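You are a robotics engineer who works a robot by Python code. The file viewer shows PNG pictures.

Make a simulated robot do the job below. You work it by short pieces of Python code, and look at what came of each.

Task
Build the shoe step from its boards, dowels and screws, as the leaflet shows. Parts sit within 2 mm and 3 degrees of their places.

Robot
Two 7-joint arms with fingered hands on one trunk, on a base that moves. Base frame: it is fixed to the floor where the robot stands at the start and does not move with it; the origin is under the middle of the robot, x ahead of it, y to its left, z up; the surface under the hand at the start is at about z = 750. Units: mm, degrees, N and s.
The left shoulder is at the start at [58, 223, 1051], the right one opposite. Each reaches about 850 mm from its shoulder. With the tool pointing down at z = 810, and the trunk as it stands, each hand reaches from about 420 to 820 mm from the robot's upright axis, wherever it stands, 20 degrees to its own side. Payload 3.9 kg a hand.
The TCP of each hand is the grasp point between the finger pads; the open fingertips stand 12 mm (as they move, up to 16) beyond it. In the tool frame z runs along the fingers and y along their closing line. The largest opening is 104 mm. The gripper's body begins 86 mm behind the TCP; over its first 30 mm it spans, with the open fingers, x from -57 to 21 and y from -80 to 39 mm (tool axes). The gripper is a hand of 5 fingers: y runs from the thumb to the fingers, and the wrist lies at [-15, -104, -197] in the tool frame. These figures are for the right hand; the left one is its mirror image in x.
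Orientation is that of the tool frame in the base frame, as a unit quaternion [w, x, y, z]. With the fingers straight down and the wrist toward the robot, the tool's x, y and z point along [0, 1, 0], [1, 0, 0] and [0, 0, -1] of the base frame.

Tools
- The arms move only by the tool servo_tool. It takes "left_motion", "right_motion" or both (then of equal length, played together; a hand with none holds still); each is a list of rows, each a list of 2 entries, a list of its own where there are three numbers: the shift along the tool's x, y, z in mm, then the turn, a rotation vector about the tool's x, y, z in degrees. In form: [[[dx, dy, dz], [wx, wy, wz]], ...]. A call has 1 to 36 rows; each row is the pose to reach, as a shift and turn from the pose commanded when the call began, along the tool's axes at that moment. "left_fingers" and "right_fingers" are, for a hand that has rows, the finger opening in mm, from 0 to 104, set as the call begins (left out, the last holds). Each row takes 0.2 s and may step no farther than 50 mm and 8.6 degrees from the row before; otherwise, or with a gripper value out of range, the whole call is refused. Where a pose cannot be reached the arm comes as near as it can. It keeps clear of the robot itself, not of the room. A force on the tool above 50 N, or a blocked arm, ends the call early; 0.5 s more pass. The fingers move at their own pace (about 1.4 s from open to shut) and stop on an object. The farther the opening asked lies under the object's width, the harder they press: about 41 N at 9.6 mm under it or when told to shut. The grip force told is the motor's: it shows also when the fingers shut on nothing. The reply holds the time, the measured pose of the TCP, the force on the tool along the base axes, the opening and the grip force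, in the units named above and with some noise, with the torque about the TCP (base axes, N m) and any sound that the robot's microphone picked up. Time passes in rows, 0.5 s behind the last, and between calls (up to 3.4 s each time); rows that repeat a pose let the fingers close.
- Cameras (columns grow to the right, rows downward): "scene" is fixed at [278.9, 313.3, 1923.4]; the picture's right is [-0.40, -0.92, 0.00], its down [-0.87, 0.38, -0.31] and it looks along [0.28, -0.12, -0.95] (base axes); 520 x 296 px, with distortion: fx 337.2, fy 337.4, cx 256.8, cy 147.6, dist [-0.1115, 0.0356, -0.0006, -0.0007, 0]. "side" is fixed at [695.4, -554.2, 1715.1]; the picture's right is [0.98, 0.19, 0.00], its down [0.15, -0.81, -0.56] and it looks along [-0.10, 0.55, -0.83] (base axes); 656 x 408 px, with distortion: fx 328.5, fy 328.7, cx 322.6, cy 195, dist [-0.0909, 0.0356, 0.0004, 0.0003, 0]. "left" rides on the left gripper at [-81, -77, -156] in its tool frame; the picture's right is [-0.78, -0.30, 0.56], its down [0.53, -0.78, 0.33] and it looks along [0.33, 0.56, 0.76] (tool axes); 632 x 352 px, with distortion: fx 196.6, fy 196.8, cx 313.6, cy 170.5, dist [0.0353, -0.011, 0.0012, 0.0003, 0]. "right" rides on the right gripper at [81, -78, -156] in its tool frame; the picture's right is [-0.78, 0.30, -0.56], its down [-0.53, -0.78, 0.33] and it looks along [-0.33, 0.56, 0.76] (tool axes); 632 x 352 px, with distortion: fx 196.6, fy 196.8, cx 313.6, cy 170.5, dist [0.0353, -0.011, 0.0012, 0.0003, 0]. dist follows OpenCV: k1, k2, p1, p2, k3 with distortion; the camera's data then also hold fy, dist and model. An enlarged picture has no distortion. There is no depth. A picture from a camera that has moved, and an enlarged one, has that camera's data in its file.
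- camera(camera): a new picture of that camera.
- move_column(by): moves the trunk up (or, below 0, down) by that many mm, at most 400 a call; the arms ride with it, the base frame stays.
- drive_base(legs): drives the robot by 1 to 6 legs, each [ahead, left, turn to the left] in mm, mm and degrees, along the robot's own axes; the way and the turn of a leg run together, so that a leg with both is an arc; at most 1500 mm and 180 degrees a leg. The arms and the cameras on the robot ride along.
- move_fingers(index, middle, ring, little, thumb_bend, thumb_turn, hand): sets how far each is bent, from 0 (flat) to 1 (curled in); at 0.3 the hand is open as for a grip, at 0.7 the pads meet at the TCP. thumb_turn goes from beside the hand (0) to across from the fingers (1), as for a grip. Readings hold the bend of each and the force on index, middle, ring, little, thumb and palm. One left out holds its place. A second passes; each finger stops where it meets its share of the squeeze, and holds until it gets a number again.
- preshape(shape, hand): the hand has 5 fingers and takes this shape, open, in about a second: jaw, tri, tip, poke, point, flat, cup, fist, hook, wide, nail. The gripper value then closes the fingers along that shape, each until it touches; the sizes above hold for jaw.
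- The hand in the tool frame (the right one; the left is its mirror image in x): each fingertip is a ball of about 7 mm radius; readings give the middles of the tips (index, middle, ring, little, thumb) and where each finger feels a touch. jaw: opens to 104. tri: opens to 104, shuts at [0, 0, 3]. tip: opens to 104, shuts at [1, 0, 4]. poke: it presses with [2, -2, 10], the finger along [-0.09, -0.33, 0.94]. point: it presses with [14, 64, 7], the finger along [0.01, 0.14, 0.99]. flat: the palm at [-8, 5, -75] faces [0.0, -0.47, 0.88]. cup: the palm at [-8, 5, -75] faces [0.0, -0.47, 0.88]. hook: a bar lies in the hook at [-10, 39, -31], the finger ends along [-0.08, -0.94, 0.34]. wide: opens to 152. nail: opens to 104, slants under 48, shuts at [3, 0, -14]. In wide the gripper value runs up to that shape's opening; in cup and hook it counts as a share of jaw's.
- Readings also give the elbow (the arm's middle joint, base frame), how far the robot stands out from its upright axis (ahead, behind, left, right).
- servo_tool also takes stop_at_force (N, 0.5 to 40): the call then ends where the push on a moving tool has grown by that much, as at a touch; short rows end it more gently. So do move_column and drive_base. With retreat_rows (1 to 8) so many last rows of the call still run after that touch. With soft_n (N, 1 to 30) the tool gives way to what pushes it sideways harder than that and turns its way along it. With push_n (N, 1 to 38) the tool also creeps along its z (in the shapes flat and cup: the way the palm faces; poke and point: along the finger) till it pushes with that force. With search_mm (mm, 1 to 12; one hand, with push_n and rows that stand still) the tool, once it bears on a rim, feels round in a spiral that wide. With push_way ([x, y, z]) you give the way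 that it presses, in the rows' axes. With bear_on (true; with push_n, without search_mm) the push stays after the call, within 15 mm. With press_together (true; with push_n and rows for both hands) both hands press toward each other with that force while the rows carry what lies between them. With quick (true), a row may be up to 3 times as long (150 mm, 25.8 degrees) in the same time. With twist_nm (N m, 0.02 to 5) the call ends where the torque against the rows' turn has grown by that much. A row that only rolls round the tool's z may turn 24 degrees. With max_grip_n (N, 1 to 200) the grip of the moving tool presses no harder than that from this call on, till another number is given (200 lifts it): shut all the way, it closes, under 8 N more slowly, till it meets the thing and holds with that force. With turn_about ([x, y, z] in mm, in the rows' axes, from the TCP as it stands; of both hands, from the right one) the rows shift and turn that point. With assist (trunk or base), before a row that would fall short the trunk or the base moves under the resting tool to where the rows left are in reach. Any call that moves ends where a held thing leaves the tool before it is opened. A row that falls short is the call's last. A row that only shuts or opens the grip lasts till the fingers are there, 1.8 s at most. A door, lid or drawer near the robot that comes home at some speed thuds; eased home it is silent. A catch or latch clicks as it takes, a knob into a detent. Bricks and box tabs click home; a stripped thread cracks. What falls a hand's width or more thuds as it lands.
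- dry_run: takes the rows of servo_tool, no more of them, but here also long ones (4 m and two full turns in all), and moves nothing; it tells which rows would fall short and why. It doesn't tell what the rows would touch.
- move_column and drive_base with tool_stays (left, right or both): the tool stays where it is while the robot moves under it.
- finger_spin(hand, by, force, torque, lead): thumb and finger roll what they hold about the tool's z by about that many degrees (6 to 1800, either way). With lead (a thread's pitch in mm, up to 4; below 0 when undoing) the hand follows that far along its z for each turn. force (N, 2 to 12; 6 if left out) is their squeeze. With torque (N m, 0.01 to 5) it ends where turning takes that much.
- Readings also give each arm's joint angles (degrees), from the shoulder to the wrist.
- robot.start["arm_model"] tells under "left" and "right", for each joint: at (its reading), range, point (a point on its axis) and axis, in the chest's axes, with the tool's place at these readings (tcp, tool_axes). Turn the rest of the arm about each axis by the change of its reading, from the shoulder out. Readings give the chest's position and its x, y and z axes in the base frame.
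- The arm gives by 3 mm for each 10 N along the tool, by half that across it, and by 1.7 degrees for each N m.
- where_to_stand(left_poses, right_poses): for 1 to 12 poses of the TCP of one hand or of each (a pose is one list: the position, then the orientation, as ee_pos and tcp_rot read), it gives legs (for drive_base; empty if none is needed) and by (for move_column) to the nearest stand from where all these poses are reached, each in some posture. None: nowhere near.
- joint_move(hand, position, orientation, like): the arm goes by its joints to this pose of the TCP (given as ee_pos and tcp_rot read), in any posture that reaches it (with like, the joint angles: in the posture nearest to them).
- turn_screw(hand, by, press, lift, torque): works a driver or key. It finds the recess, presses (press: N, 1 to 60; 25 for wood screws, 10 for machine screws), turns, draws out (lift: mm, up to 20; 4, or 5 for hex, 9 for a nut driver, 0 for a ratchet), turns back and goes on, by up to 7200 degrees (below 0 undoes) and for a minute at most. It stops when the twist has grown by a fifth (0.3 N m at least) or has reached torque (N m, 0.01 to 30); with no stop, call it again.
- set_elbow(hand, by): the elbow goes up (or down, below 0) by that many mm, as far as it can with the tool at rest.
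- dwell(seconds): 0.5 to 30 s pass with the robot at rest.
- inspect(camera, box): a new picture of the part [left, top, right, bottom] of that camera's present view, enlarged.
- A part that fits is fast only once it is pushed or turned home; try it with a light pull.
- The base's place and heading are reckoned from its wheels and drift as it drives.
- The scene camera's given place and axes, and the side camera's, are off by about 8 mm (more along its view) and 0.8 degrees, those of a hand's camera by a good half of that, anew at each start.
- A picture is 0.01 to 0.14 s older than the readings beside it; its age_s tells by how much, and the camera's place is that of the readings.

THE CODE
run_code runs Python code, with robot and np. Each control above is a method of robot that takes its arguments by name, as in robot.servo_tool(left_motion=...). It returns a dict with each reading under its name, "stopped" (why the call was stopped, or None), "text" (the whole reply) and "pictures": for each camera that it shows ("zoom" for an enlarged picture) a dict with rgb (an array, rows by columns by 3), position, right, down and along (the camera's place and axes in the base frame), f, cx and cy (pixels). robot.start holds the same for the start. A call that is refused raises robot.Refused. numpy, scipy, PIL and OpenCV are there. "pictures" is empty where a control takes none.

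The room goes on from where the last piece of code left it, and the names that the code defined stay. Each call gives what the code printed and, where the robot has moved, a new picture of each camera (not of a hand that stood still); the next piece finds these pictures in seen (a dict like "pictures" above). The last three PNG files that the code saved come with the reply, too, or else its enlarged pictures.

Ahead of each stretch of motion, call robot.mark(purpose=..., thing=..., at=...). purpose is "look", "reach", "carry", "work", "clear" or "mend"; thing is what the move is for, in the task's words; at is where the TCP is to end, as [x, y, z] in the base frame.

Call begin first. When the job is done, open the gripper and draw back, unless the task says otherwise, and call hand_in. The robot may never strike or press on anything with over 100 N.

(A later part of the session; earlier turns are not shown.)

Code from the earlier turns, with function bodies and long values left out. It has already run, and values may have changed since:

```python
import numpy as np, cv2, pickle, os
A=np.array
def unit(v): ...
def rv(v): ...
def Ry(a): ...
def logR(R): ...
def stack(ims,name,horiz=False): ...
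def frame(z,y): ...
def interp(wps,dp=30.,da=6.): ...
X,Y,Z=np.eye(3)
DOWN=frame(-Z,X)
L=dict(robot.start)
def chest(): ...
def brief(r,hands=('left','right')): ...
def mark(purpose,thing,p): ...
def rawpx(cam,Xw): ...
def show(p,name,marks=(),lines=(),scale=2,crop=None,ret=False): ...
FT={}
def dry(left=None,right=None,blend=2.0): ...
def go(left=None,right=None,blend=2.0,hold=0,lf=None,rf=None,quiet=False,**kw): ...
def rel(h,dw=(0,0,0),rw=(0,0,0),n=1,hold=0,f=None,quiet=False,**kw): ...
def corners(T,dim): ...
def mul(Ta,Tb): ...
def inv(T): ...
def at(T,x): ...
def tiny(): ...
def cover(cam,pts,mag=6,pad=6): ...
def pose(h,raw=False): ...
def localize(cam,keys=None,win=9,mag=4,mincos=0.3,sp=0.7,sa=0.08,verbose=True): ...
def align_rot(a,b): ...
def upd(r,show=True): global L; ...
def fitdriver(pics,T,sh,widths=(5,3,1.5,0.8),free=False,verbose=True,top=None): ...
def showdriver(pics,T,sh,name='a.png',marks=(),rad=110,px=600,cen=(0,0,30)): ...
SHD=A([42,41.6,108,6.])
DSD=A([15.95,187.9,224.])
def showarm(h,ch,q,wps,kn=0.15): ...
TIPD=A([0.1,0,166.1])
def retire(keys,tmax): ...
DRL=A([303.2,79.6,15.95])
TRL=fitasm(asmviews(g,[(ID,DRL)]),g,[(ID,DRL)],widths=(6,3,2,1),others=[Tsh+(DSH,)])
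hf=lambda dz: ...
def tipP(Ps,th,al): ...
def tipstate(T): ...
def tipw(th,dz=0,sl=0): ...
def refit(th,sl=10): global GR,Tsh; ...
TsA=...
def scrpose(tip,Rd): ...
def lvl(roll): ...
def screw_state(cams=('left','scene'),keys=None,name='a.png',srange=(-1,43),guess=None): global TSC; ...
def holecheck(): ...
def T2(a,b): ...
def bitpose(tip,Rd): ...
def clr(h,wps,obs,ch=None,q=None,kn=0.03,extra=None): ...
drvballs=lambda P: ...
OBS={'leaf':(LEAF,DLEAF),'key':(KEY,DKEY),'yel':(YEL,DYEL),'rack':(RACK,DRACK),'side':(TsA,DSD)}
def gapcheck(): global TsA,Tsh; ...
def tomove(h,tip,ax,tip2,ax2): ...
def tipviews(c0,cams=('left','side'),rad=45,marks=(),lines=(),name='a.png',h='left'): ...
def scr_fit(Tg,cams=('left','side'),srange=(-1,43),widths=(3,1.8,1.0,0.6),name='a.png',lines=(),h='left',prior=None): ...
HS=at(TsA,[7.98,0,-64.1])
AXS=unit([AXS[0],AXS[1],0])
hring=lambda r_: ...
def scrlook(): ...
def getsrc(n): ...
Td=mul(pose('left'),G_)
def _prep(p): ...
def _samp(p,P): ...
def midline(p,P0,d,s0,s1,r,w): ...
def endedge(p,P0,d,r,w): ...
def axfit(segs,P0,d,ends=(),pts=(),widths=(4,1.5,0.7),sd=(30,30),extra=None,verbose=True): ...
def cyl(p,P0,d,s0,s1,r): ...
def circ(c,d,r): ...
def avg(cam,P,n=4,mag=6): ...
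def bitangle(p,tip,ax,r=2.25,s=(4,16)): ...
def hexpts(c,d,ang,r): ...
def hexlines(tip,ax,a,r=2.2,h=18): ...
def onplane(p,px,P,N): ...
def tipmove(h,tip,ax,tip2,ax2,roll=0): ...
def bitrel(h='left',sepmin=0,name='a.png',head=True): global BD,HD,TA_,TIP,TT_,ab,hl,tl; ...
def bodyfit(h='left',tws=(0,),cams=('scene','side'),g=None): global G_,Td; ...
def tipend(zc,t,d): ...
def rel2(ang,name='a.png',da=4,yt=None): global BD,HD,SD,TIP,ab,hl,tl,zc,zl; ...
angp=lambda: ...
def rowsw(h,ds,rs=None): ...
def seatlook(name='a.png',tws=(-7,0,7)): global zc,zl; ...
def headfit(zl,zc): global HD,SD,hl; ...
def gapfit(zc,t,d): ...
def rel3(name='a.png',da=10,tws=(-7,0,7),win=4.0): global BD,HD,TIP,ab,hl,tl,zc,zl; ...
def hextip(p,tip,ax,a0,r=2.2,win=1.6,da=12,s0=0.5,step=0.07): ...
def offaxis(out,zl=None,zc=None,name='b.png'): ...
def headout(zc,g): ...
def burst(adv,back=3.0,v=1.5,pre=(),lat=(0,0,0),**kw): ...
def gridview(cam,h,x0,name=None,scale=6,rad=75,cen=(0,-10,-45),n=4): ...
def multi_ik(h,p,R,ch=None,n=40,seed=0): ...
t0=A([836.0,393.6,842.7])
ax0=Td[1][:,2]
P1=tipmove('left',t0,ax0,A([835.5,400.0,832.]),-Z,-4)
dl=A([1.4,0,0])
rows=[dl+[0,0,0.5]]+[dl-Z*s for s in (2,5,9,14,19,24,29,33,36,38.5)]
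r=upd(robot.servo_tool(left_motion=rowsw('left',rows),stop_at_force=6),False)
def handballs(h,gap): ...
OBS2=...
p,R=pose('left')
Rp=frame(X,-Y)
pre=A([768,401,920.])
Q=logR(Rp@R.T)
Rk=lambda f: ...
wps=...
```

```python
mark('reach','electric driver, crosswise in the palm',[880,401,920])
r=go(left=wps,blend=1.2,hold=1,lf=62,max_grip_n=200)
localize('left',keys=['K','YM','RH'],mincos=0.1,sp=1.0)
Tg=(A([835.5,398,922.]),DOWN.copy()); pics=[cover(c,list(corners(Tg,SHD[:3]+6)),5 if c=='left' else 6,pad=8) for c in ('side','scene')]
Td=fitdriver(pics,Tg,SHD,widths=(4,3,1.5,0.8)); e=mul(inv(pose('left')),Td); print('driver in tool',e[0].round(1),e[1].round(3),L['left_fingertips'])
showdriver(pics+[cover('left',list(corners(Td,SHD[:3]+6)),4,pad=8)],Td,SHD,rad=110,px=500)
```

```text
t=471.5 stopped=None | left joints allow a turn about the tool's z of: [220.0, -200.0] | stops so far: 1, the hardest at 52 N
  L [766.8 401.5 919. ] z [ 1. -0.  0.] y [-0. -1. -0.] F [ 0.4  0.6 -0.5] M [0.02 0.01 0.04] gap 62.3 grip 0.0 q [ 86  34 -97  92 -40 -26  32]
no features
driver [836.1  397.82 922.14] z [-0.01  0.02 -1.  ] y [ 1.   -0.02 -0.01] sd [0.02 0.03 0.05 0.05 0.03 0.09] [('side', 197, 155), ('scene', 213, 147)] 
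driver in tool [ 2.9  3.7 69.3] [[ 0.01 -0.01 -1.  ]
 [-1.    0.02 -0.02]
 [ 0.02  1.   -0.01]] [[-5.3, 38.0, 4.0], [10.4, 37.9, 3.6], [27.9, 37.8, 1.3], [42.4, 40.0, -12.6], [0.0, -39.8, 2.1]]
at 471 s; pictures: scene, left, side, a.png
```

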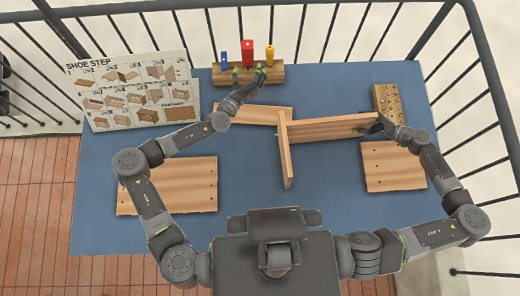

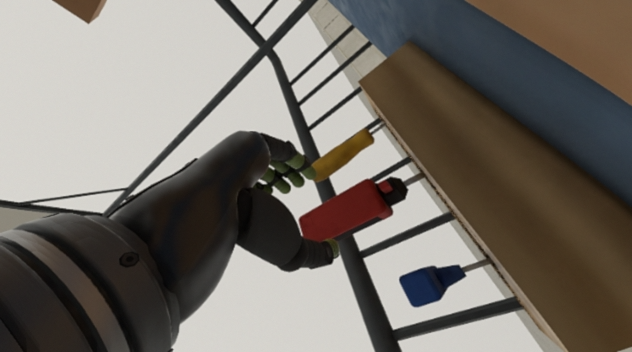

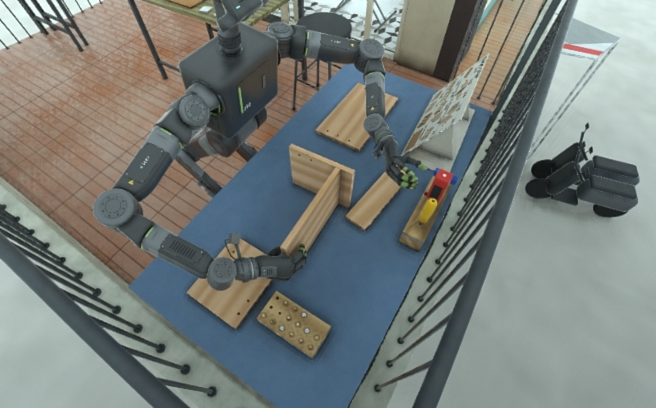

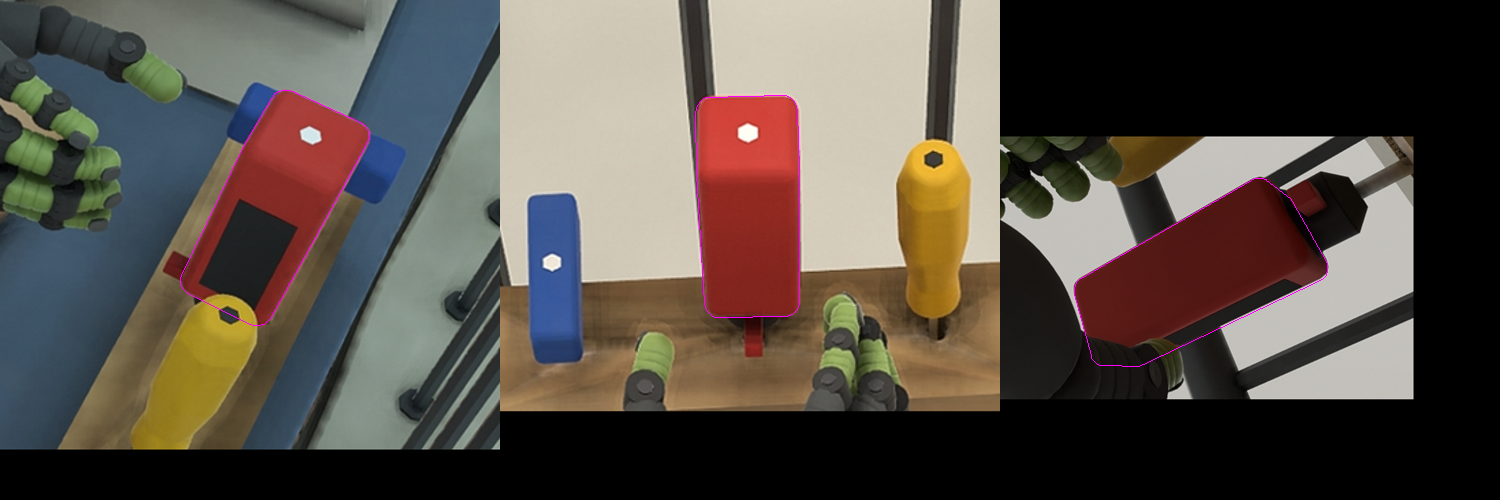

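```python
im1=gridview('scene','left',28); im2=gridview('side','left',11)
stack([im1,im2],'a.png',True); print(FT['YM'],FT['Y'])
```

```text
[840.43 319.57 946.23] [835.31 315.79 950.31]
at 471 s; pictures: a.png
```

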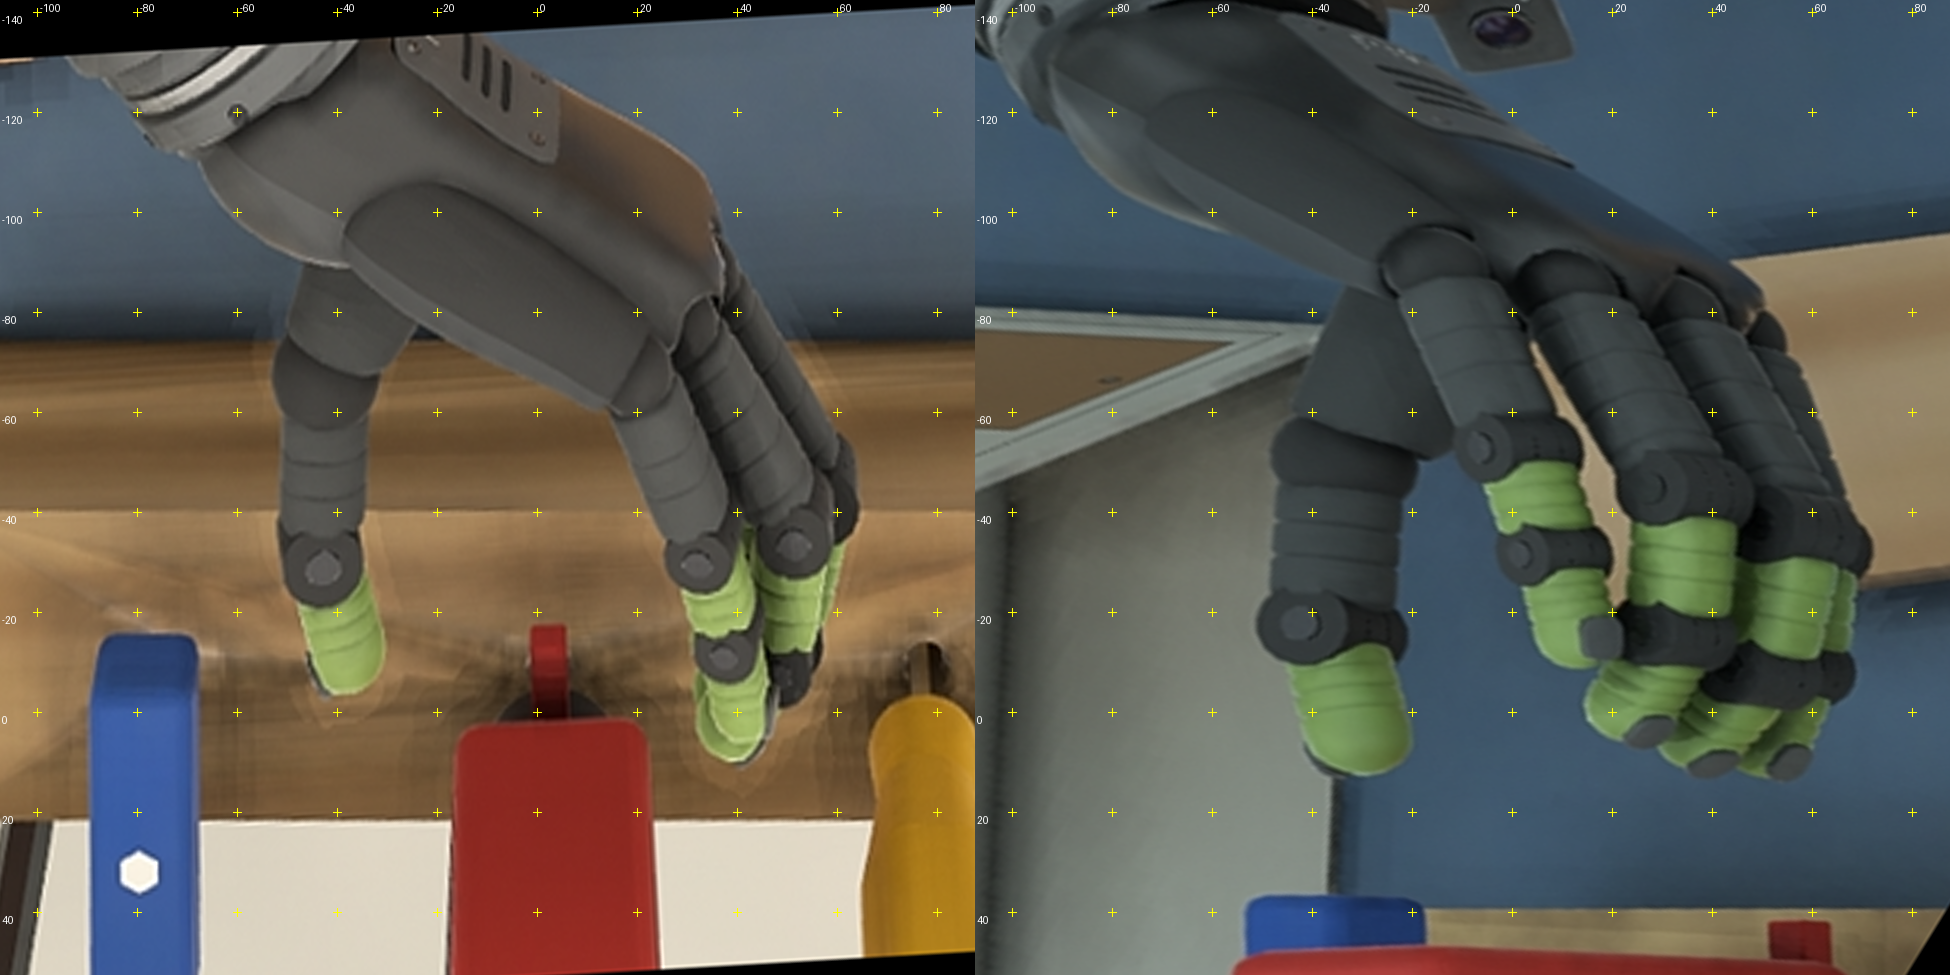

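```python
print(getsrc('rawpx'))
P=pose('left')
for x in (-150,-160,-165,-170,-180,-190):
    for zz_ in (-45,-38): print(x,zz_,np.round(rawpx('left',at(P,[x,5,zz_])),0),end=' | ')
    print()
```

```text
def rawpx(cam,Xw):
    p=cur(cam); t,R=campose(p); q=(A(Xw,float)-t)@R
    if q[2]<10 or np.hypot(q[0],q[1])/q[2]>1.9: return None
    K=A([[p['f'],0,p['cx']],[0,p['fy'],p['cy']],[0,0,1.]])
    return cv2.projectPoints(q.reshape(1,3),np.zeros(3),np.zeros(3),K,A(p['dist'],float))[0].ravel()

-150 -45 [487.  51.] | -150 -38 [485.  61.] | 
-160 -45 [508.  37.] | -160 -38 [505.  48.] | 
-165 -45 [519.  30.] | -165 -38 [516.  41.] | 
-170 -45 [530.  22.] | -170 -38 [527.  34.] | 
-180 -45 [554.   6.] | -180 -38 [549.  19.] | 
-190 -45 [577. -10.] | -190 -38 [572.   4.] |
at 471 s; pictures: none, as the robot has not moved
```

```python
r=upd(robot.move_fingers(hand='left',index=0.495,middle=0.495,ring=0.495,little=0.0,thumb_bend=0.48,thumb_turn=1.0),False); print(L['left_fingertips'],L['left_bend'])
Rg=frame(Td[1][:,1],-Td[1][:,0]); c=at(Td,[0,0,1.0])
pk=lambda y,z:c-Rg@A([0,y,z])
print(pk(2,40).round(1),pk(5,-43).round(1),Rg.round(3))
r=go(left=[(pk(1.5,42),Rg,12,2),(pk(1.5,-8),Rg,16),(pk(4.5,-30),Rg,8)],blend=1.0,hold=1)
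e=mul(inv(pose('left')),Td); print('driver in tool',e[0].round(1),L['left_finger forces'],L['left_bend'])
stack([gridview('scene','left',28,n=1),gridview('side','left',28,n=1)],'a.png',True)
```

```text
[[-5.6, 34.9, 4.5], [10.9, 35.5, 4.0], [28.4, 34.4, 0.1], [52.3, 75.2, -35.6], [0.1, -37.2, 2.4]] [0.49, 0.49, 0.49, 0.0, 0.47, 0.99]
[796.2 400.8 921.5] [879.2 401.8 920.8] [[ 0.01 -0.02  1.  ]
 [-0.02 -1.   -0.02]
 [ 1.   -0.02 -0.01]]
t=475.6 stopped=None | left joints allow a turn about the tool's z of: [0.0, 0.0] | stops so far: 1, the hardest at 52 N
  L [867.  401.4 921.7] z [ 1.   -0.02 -0.01] y [-0.02 -1.   -0.02] F [-0.3 -0.2  0.2] M [-0.04  0.03  0.  ] gap 56.6 grip 0.0 q [ 74  20 -68  62 -64   2  37]
driver in tool [  0.1   4.3 -30.8] [0.1, 0.1, 0.1, 0.0, 0.0, 0.0] [0.49, 0.49, 0.49, 0.0, 0.47, 0.99]
at 476 s; pictures: scene, left, side, a.png
```

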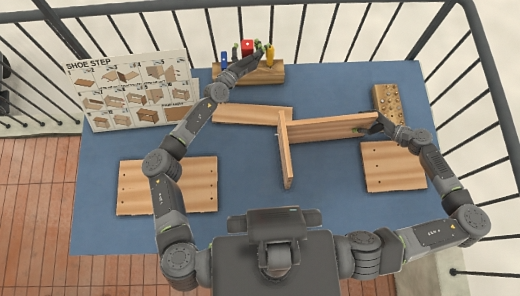

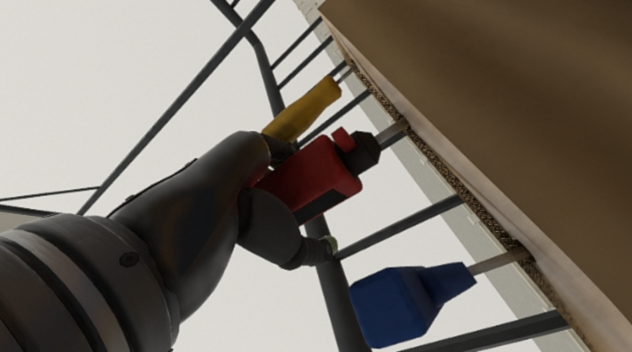

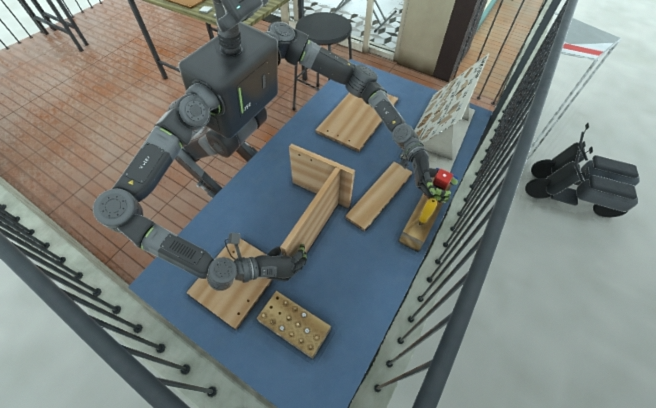

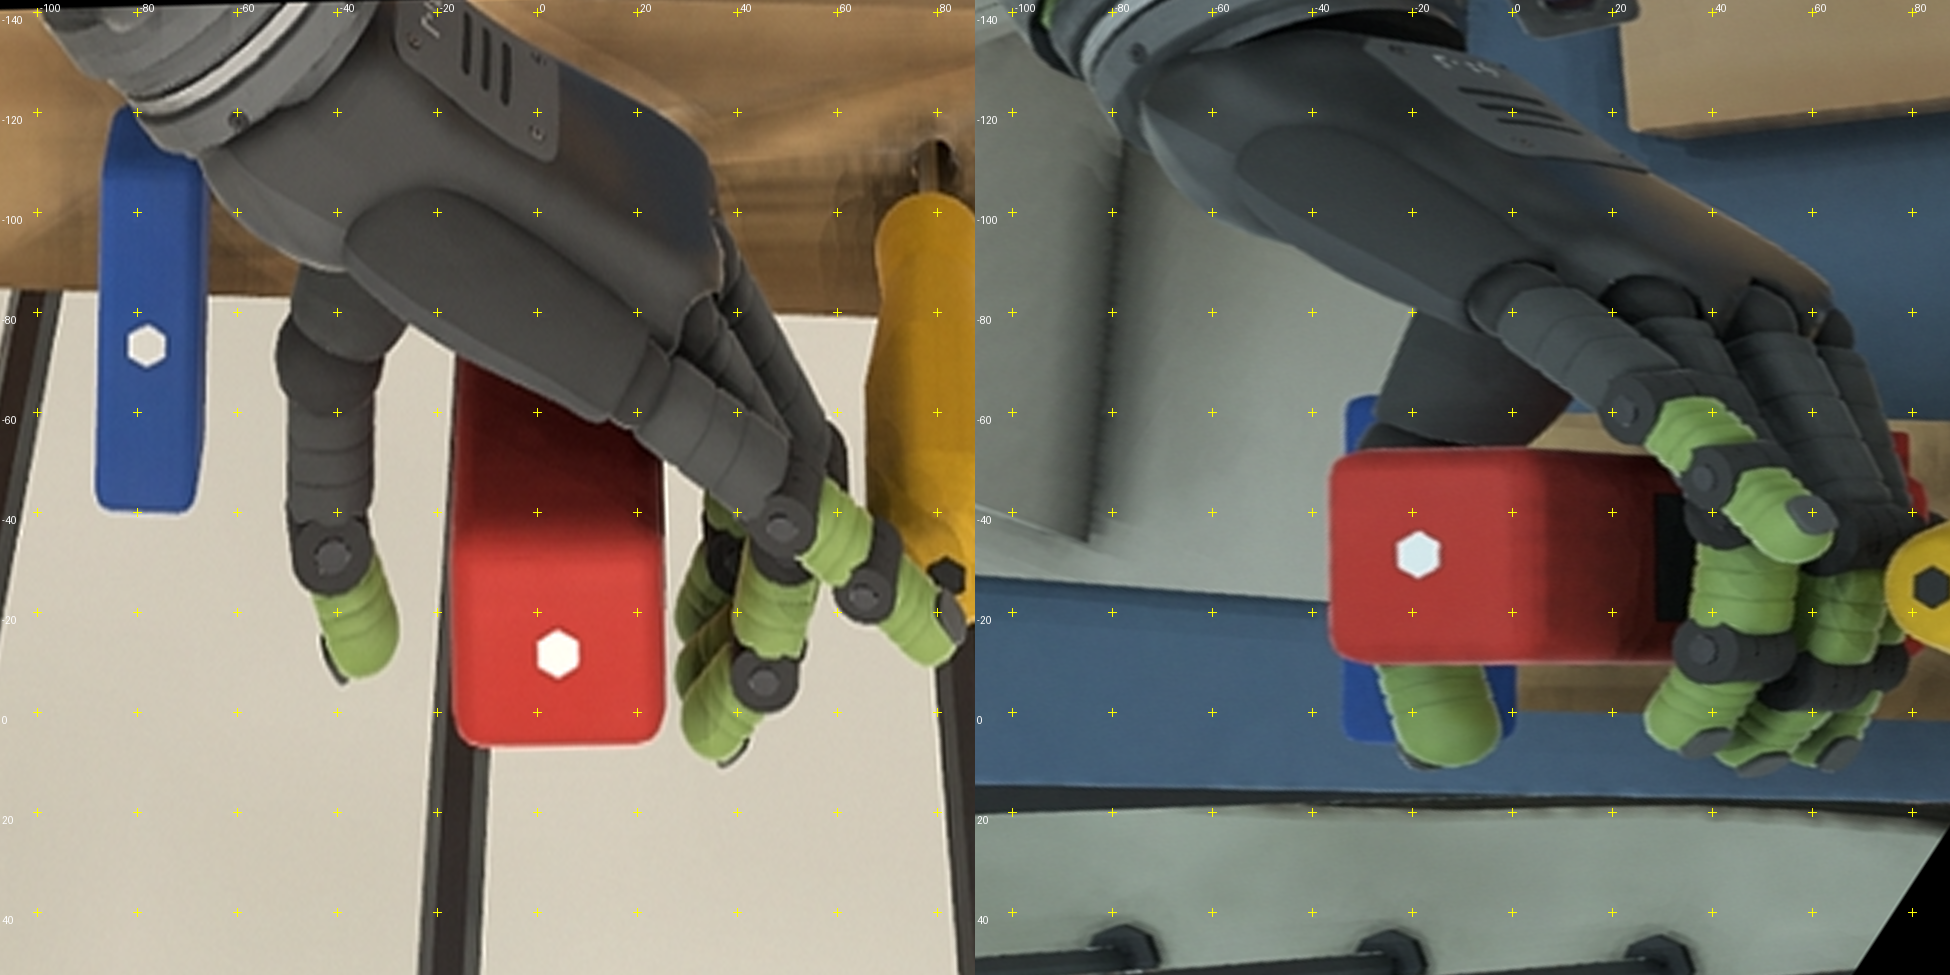

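```python
p,R=pose('left')
rows=[R[:,2]*s for s in (3,6,8.5,10.5,12,13.2,14.4,15.5,16.5)]
r=upd(robot.servo_tool(left_motion=rowsw('left',rows),stop_at_force=2),False); brief(r,['left'])
print(L['left_finger forces'],L['left_bend'],L.get('left_touch'))
pics=[cover(c,list(corners(Td,SHD[:3]+6)),6,pad=8) for c in ('side','scene')]
Td=fitdriver(pics,Td,SHD,widths=(3,1.5,0.8)); e=mul(inv(pose('left')),Td); print('driver in tool',e[0].round(1))
stack([gridview('scene','left',28,n=1),gridview('side','left',28,n=1)],'a.png',True)
```

```text
t=478.0 stopped=None | left joints allow a turn about the tool's z of: [0.0, -90.0] | stops so far: 1, the hardest at 52 N
  L [883.2 400.8 920.9] z [ 1.   -0.03 -0.01] y [-0.03 -1.   -0.01] F [-0.4 -0.5 -0.2] M [-0.   -0.02  0.01] gap 56.6 grip 0.1 q [ 71  14 -58  55 -65   8  29]
[0.0, 0.1, 0.0, 0.0, 0.1, 0.0] [0.49, 0.49, 0.49, 0.0, 0.47, 0.99] None
driver [835.99 399.77 922.28] z [-0.02 -0.   -1.  ] y [ 1.   -0.04 -0.02] sd [0.12 0.08 0.06 0.1  0.17 0.15] [('side', 125, 82), ('scene', 106, 83)] 
driver in tool [  0.9   2.2 -47.2]
at 478 s; pictures: scene, left, side, a.png
```

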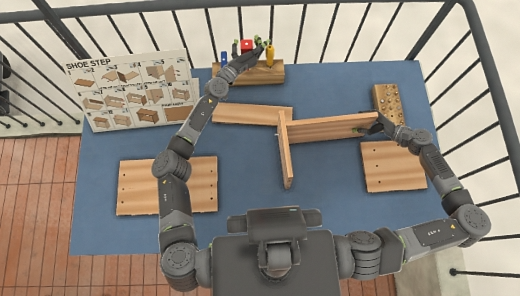

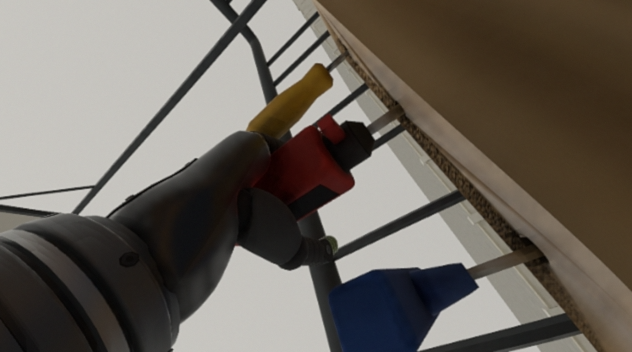

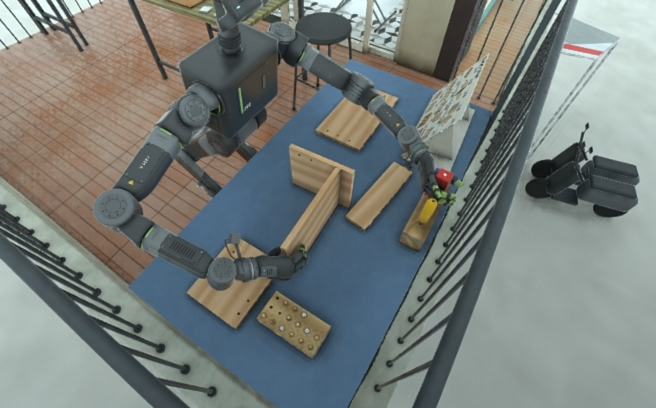

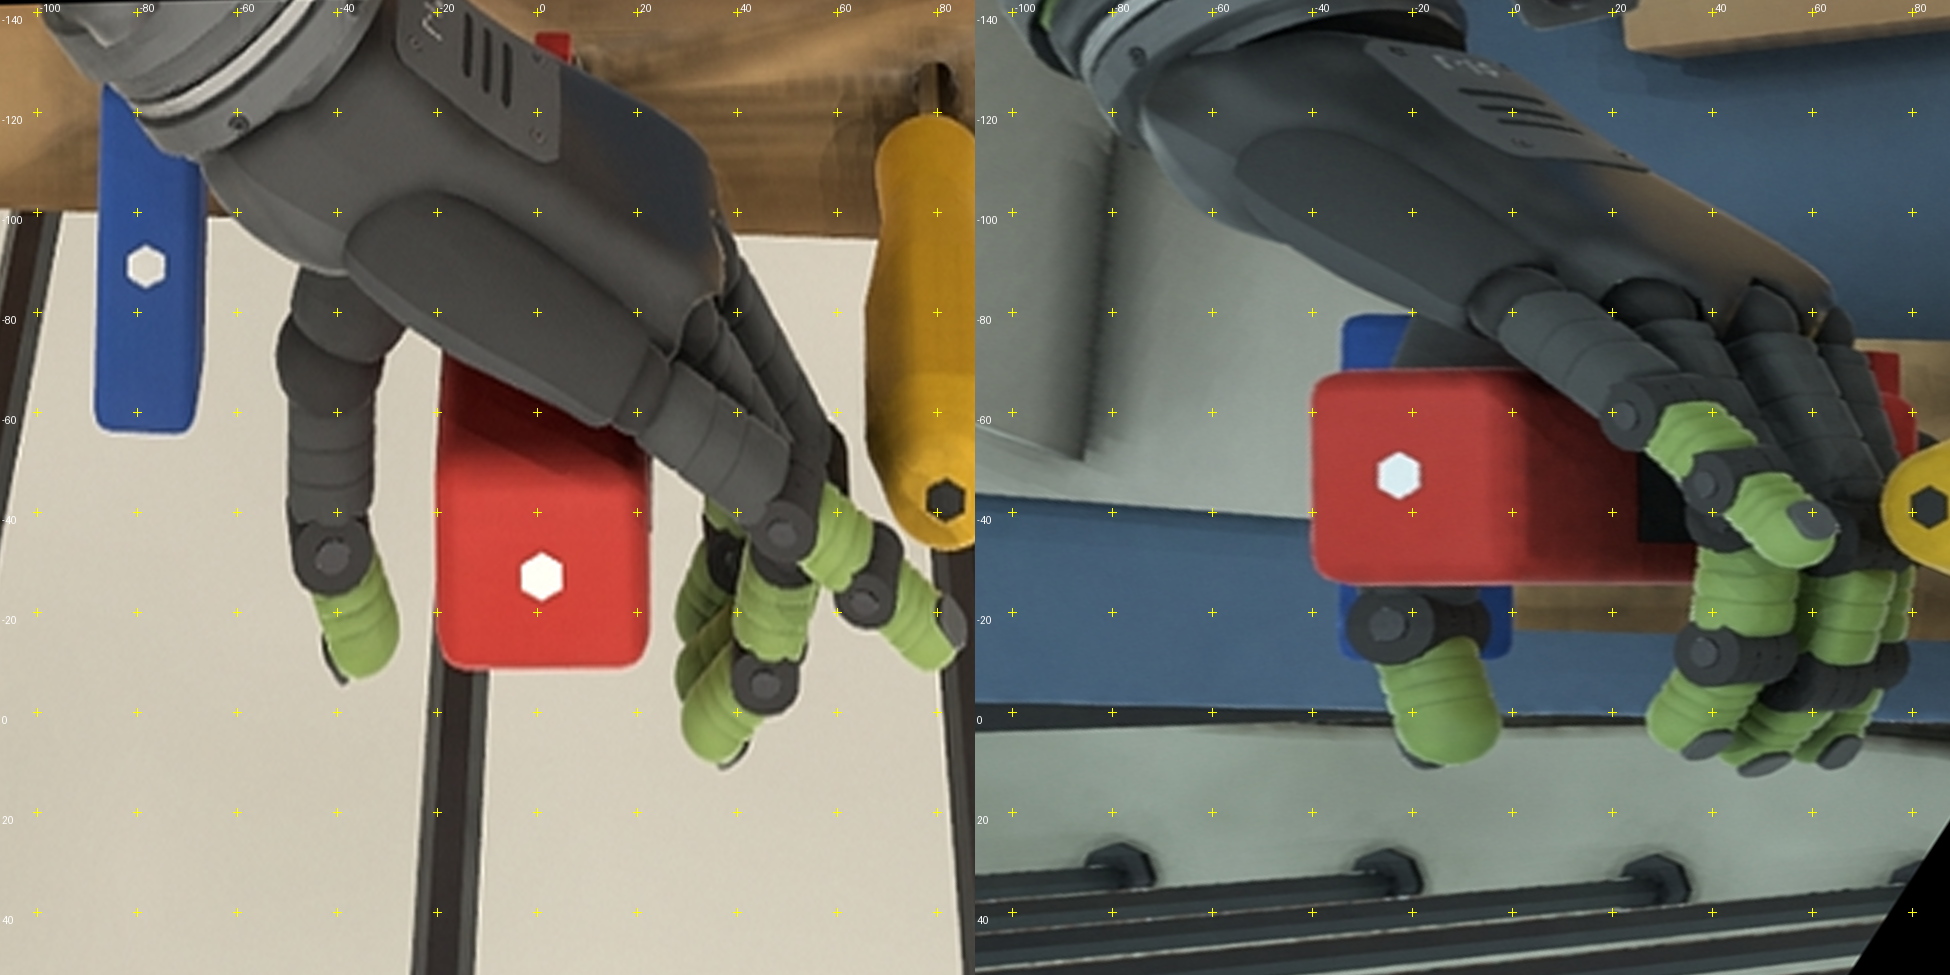

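```python
r=upd(robot.move_fingers(hand='left',index=0.92,middle=0.92,ring=0.92,little=0.92,thumb_bend=0.85),False); brief(r,['left'])
print(L['left_fingertips'],L['left_finger forces'],L['left_bend'],L.get('left_touch'))
pics=[cover(c,list(corners(Td,SHD[:3]+6)),6,pad=8) for c in ('side','scene')]
Td=fitdriver(pics,Td,SHD,widths=(4,3,1.5,0.8)); e=mul(inv(pose('left')),Td); print('driver in tool',e[0].round(1),e[1].round(3))
stack([gridview('scene','left',28,n=1),gridview('side','left',28,n=1)],'a.png',True)
```

```text
t=479.3 stopped=None | stops so far: 1, the hardest at 52 N
  L [885.2 403.6 921.2] z [ 1.   -0.03 -0.  ] y [-0.03 -1.   -0.04] F [0.8 3.1 0.4] M [ 0.77 -0.24 -0.13] gap 2.8 grip 101.3 q [ 71  15 -58  54 -65   9  29]
[[-5.2, -4.0, -11.5], [9.3, -12.6, -23.4], [25.1, -8.0, -21.1], [51.0, 17.3, -10.8], [-1.0, -14.1, 2.7]] [33.6, 23.9, 24.8, 24.6, 96.0, 0.0] [0.78, 0.83, 0.8, 0.61, 0.65, 0.99] [[-10.3, 21.0, -31.2], [10.4, 18.3, -30.0], [29.4, 17.1, -29.8], [50.6, 16.8, -68.6], [-9.0, -20.8, -66.9]]
driver [835.37 403.99 921.85] z [-0.02 -0.03 -1.  ] y [ 1.   -0.02 -0.01] sd [0.06 0.08 0.06 0.1  0.08 0.16] [('side', 104, 75), ('scene', 92, 53)] 
driver in tool [  0.5   1.  -49.8] [[-0.06 -0.01 -1.  ]
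 [-1.   -0.01  0.06]
 [-0.01  1.   -0.01]]
at 479 s; pictures: scene, left, side, a.png
```

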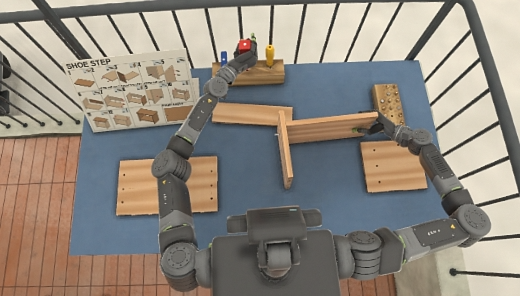

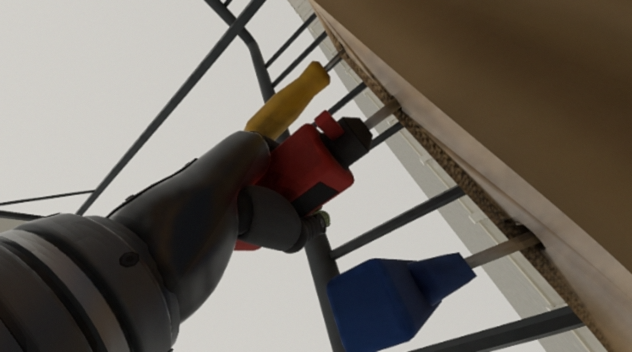

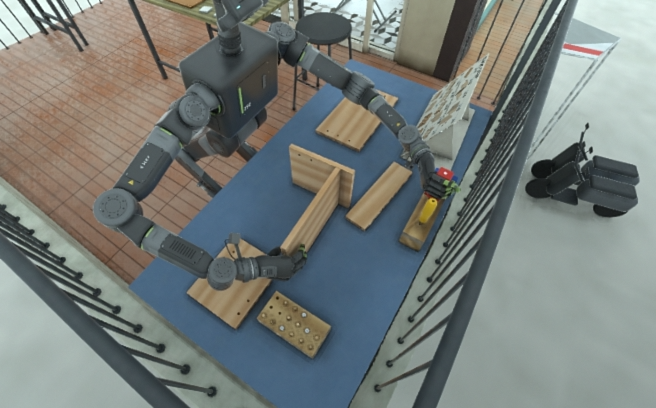

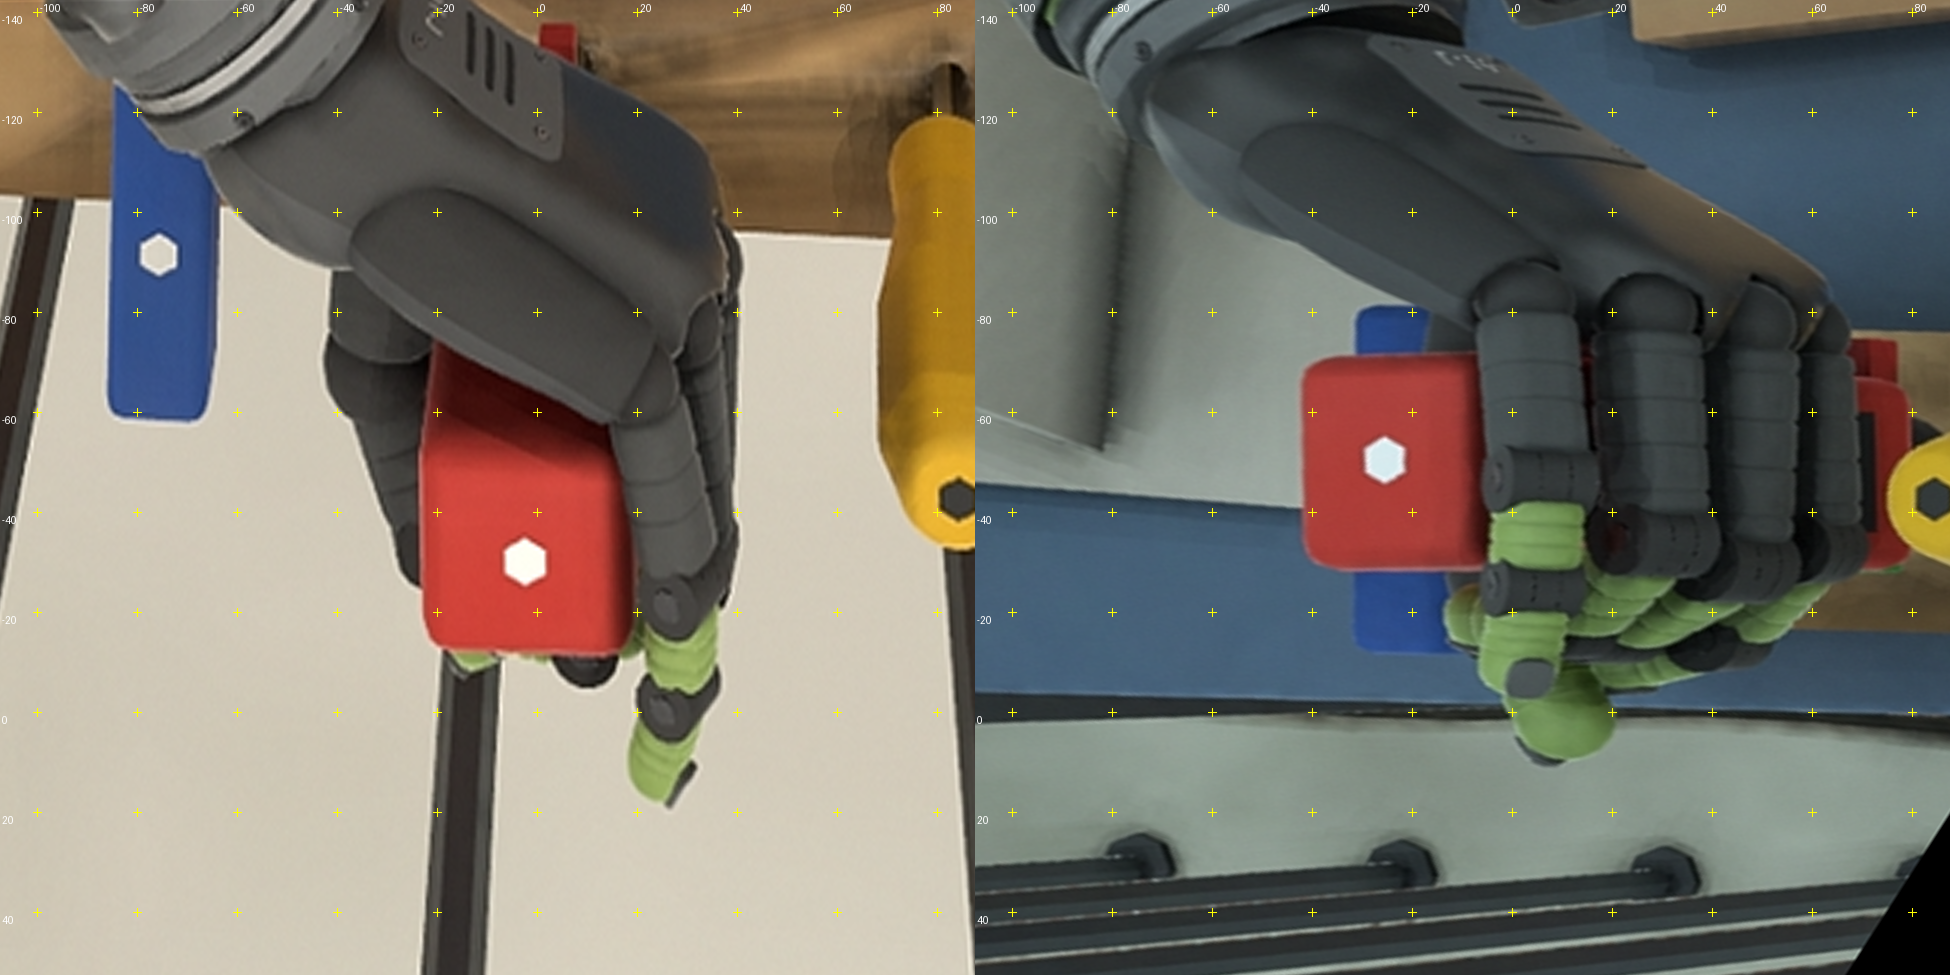

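```python
G_=e; Pc=(A([883.2,400.8,920.9]),frame(A([1,-0.028,-0.008]),A([-0.028,-1,-0.012])))
Dc=mul(Pc,G_); Q=align_rot(Dc[1][:,2],-Z); c2=A([835.3,399.7,922.2]); p2=c2+Q@(Pc[0]-Dc[0]); print((p2-Pc[0]).round(1),logR(Q).round(2))
r=rel('left',p2-Pc[0],logR(Q),n=2,hold=3,max_grip_n=65)
print(L['left_fingertips'],L['left_finger forces'],L['left_bend'],L['left_shape'])
Td=mul(pose('left'),G_); pics=[cover(c,list(corners(Td,SHD[:3]+6)),6,pad=8) for c in ('side','scene')]
Td=fitdriver(pics,Td,SHD,widths=(4,3,1.5,0.8)); e=mul(inv(pose('left')),Td); print('driver in tool',e[0].round(1),e[1].round(3)); tiny()
```

```text
[ 1.9 -1.5  1.4] [ 2.94 -1.15  0.  ]
t=480.6 stopped=None | left joints allow a turn about the tool's z of: [0.0, -80.0] | stops so far: 1, the hardest at 52 N
  L [886.9 401.2 921.4] z [ 1.   -0.03 -0.  ] y [-0.03 -1.   -0.08] F [-1.7  2.   1.1] M [ 0.36  0.32 -0.12] gap 5.3 grip 88.6 q [ 73  15 -62  54 -66   8  31]
[[-5.6, -4.5, -14.3], [9.8, -11.5, -25.0], [26.0, -7.9, -23.8], [47.3, 10.0, -12.7], [-2.2, -14.2, 2.8]] [24.1, 23.3, 27.1, 19.9, 82.5, 0.0] [0.79, 0.84, 0.81, 0.69, 0.64, 0.99] fingers
driver [835.56 401.67 922.08] z [-0.02 -0.01 -1.  ] y [ 1.   -0.04 -0.01] sd [0.07 0.09 0.07 0.1  0.11 0.23] [('side', 101, 64), ('scene', 93, 46)] 
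driver in tool [  0.6   1.  -51.3] [[-0.09 -0.01 -1.  ]
 [-1.    0.02  0.09]
 [ 0.02  1.   -0.01]]
at 481 s; pictures: scene, side
```

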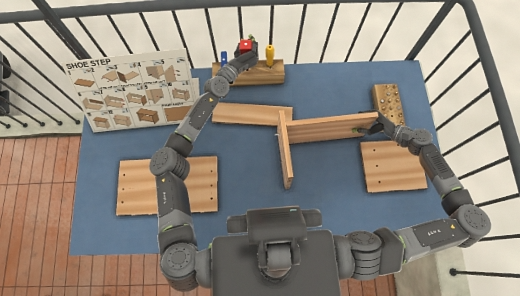

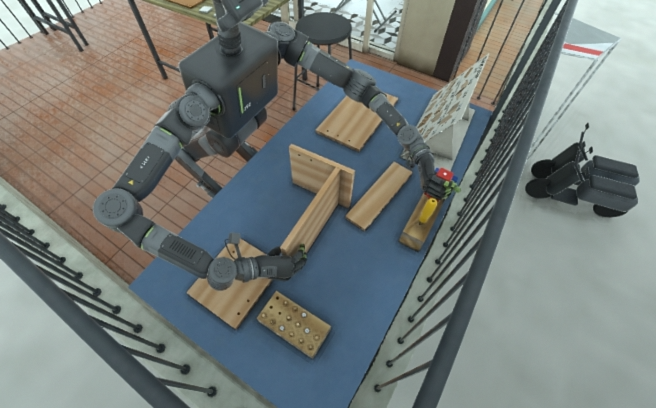

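```python
G_=e; HSl=at(inv(TsA),HS); AXl=TsA[1].T@AXS; print('hole in side frame',HSl.round(2),AXl.round(3))
gapcheck(); HS=at(TsA,HSl); AXS=TsA[1]@AXl; print(HS.round(2),AXS.round(4))
zc=avg('scene',HS-AXS*10,4)
ml=midline(zc,HS-AXS*17,AXS,3,12,3.5,3); n_=ml[1]; ce=[endedge(zc,ml[0]-AXS*7.5+s*n_*3.0,AXS,1.5,2.5) for s in (-1,0,1)]
print('across %.2f'%((ml[0]-HS)@n_),'out',[round(float((HS-c)@AXS),2) for c,m in ce])
show(zc,'a.png',lines=[circ(HS,AXS,5.4),[HS,HS-AXS*17]],crop=(HS-AXS*5,50),scale=6)
def drvpose(tip,ax,zdir):
    """hand pose that puts the bit's tip at tip along ax, tool z as near zdir as it goes"""
    a=G_[1][:,2]; zt=unit(Z-a*a[2]); B0=np.stack([a,zt,np.cross(a,zt)],1); ax=unit(ax); zw=unit(A(zdir,float)-ax*(A(zdir,float)@ax)); R=np.stack([ax,zw,np.cross(ax,zw)],1)@B0.T
    return A(tip,float)-R@at(G_,TIPD),R
Pl_=drvpose(HS-AXS*(17+15),AXS,-Z); p,R=pose('left'); Q=logR(Pl_[1]@R.T); Rk=lambda f:rv(Q*f)@R
OBS2['side']=(TsA,DSD); OBS3={k:v for k,v in OBS2.items() if k not in('drv','bar')}
wps=[(p+[-1,1,8],R,6),(p+[-1,1,74],R,20),(p+[-6,1,80],R,6),(A([790,430,1010.]),R),(A([660,520,960.]),Rk(0.55)),(Pl_[0]+[0,35,25],Pl_[1]),(Pl_[0],Pl_[1],18)]
print([w[0].round() for w in wps]); hb=handballs('left',16)
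clr('left',wps[2:],OBS3,extra=lambda P:drvballs(P)+hb(P),q=A([80,20,-70,60,-66,8,31.]))
showarm('left',chest(),A([80,20,-70,60,-66,8,31.]),interp([w[:2] for w in wps[2:]],70,25)); dry(left=wps,blend=1.2)
```

```text
hole in side frame [  7.98   0.   -64.1 ] [-1.    0.01  0.  ]
  gap 1.43 [ 0.01 -0.   -0.02] side moved [ 0.34 -1.96  0.05] [-0.4  -0.02 -0.07]
[551.71 301.36 844.28] [ 0.05 -1.    0.01]
across 0.10 out [17.09, 17.34, 17.63]
[array([886., 402., 929.]), array([886., 402., 995.]), array([ 881.,  402., 1001.]), array([ 790.,  430., 1010.]), array([660., 520., 960.]), array([541., 534., 817.]), array([541., 499., 792.])]
  err 0.0 marg 16 {'leaf': 70, 'key': 50, 'yel': 43, 'rack': 13, 'side': 31, 'rail': 77} rail 67 end [ 87  46 -94 125  39 -78  83]
   [ 835.  416. 1006.] [ 100   29 -101   78  -33  -11   34] marg 46 elbow [ 424.  731. 1077.] wrist [ 641.  525. 1029.] rail 113
   [ 790.  430. 1010.] [ 103   36 -104   91  -25  -17   27] marg 43 elbow [ 404.  766. 1091.] wrist [ 596.  539. 1034.] rail 158
   [747. 460. 993.] [100  42 -98 105   1 -36  17] marg 39 elbow [ 387.  789. 1078.] wrist [ 540.  530. 1042.] rail 201
   [703. 490. 977.] [ 92  45 -85 115  15 -55  18] marg 29 elbow [ 375.  803. 1049.] wrist [ 499.  526. 1059.] rail 244
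   [660. 520. 960.] [ 88  47 -77 121  26 -71  28] marg 23 elbow [ 364.  813. 1036.] wrist [ 472.  533. 1081.] rail 286
   [620. 525. 912.] [ 83  47 -75 124  30 -80  42] marg 20 elbow [ 360.  813. 1018.] wrist [ 456.  529. 1064.] rail 312
   [580. 529. 864.] [ 80  49 -76 127  36 -83  58] marg 17 elbow [ 349.  821. 1008.] wrist [ 445.  536. 1042.] rail 356
   [541. 534. 817.] [ 77  53 -78 128  42 -82  72] marg 16 elbow [329. 835. 998.] wrist [ 437.  552. 1014.] rail 386
   [541. 499. 792.] [ 75  46 -82 125  37 -83  77] marg 19 elbow [353. 808. 982.] wrist [437. 517. 989.] rail 386
  worst 0.0
rows 29 every row is in reach
left fingertips at the last pose, as now bent (base frame): [[677.0, 264.0, 804.0], [677.0, 280.0, 814.0], [687.0, 294.0, 812.0], [712.0, 306.0, 802.0], [670.0, 270.0, 786.0]]
at 481 s; pictures: scene, side, a.png
```

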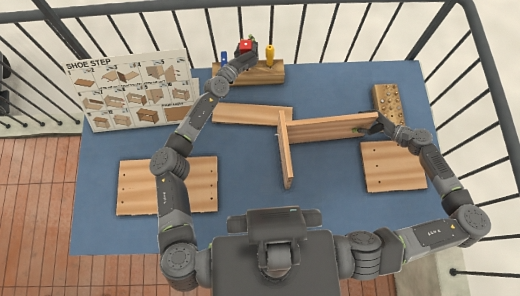

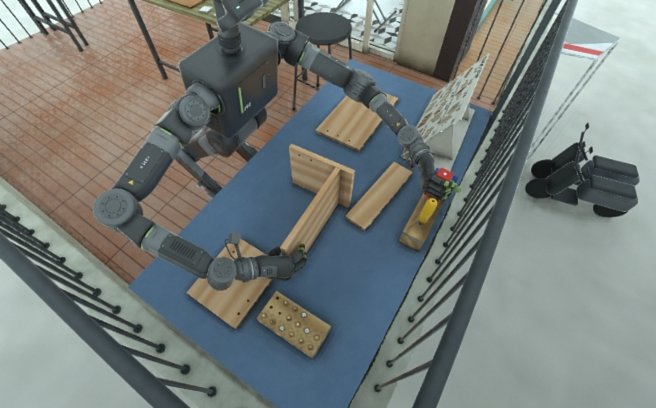

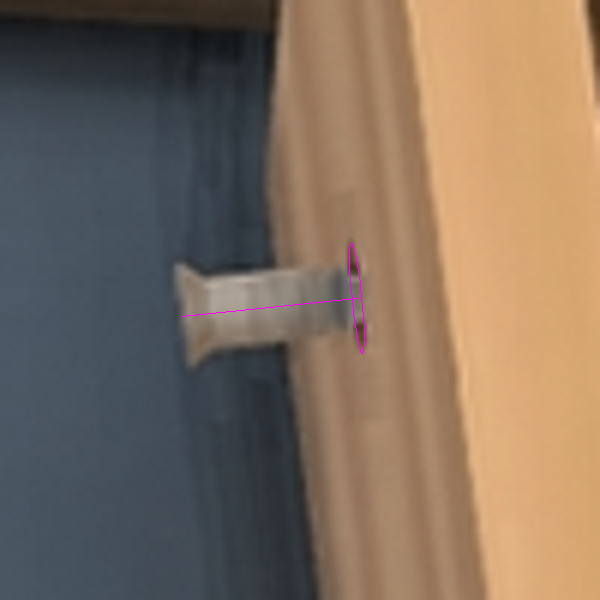

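```python
AXS=unit(AXS*[1,1,0])
mark('carry','electric driver to the screw',Pl_[0])
r=go(left=wps,blend=1.2,hold=2)
print(L['left_fingertips'],L['left_finger forces'],L['left_bend'])
t=at(mul(pose('left'),G_),TIPD); d=-(pose('left')[1]@G_[1][:,2]); print(t,d)
zl=avg('left',t+AXS*8,3,mag=4); zc=avg('scene',t+d*20,3); zd=avg('side',t+d*50,3)
stack([show(z,None,lines=[cyl(z,t,d,0,22,2.15),cyl(z,t,d,24,85,3.5),circ(HS,AXS,5.4),circ(HS-AXS*17.3,AXS,5)],scale=1.3) for z in (zl,zc,zd)],'a.png')
```

```text
t=487.0 stopped=None | left joints allow a turn about the tool's z of: [50.0, -90.0] | stops so far: 1, the hardest at 52 N
  L [539.6 496.  788.4] z [ 0.01 -0.01 -1.  ] y [ 1.   -0.04  0.01] F [ 0.5 -0.9 -2.9] M [ 0.02 -0.    0.  ] gap 5.2 grip 77.7 q [ 105   42 -117  126   41  -68   97]
[[-5.6, -4.5, -14.3], [9.8, -11.5, -25.0], [26.0, -9.6, -24.2], [46.2, 8.8, -13.1], [-2.2, -14.2, 2.8]] [22.8, 22.7, 24.5, 14.9, 70.6, 0.1] [0.79, 0.84, 0.81, 0.7, 0.64, 0.99]
[549.08 331.06 842.62] [-0.05  1.   -0.02]
at 487 s; pictures: scene, left, side, a.png
```

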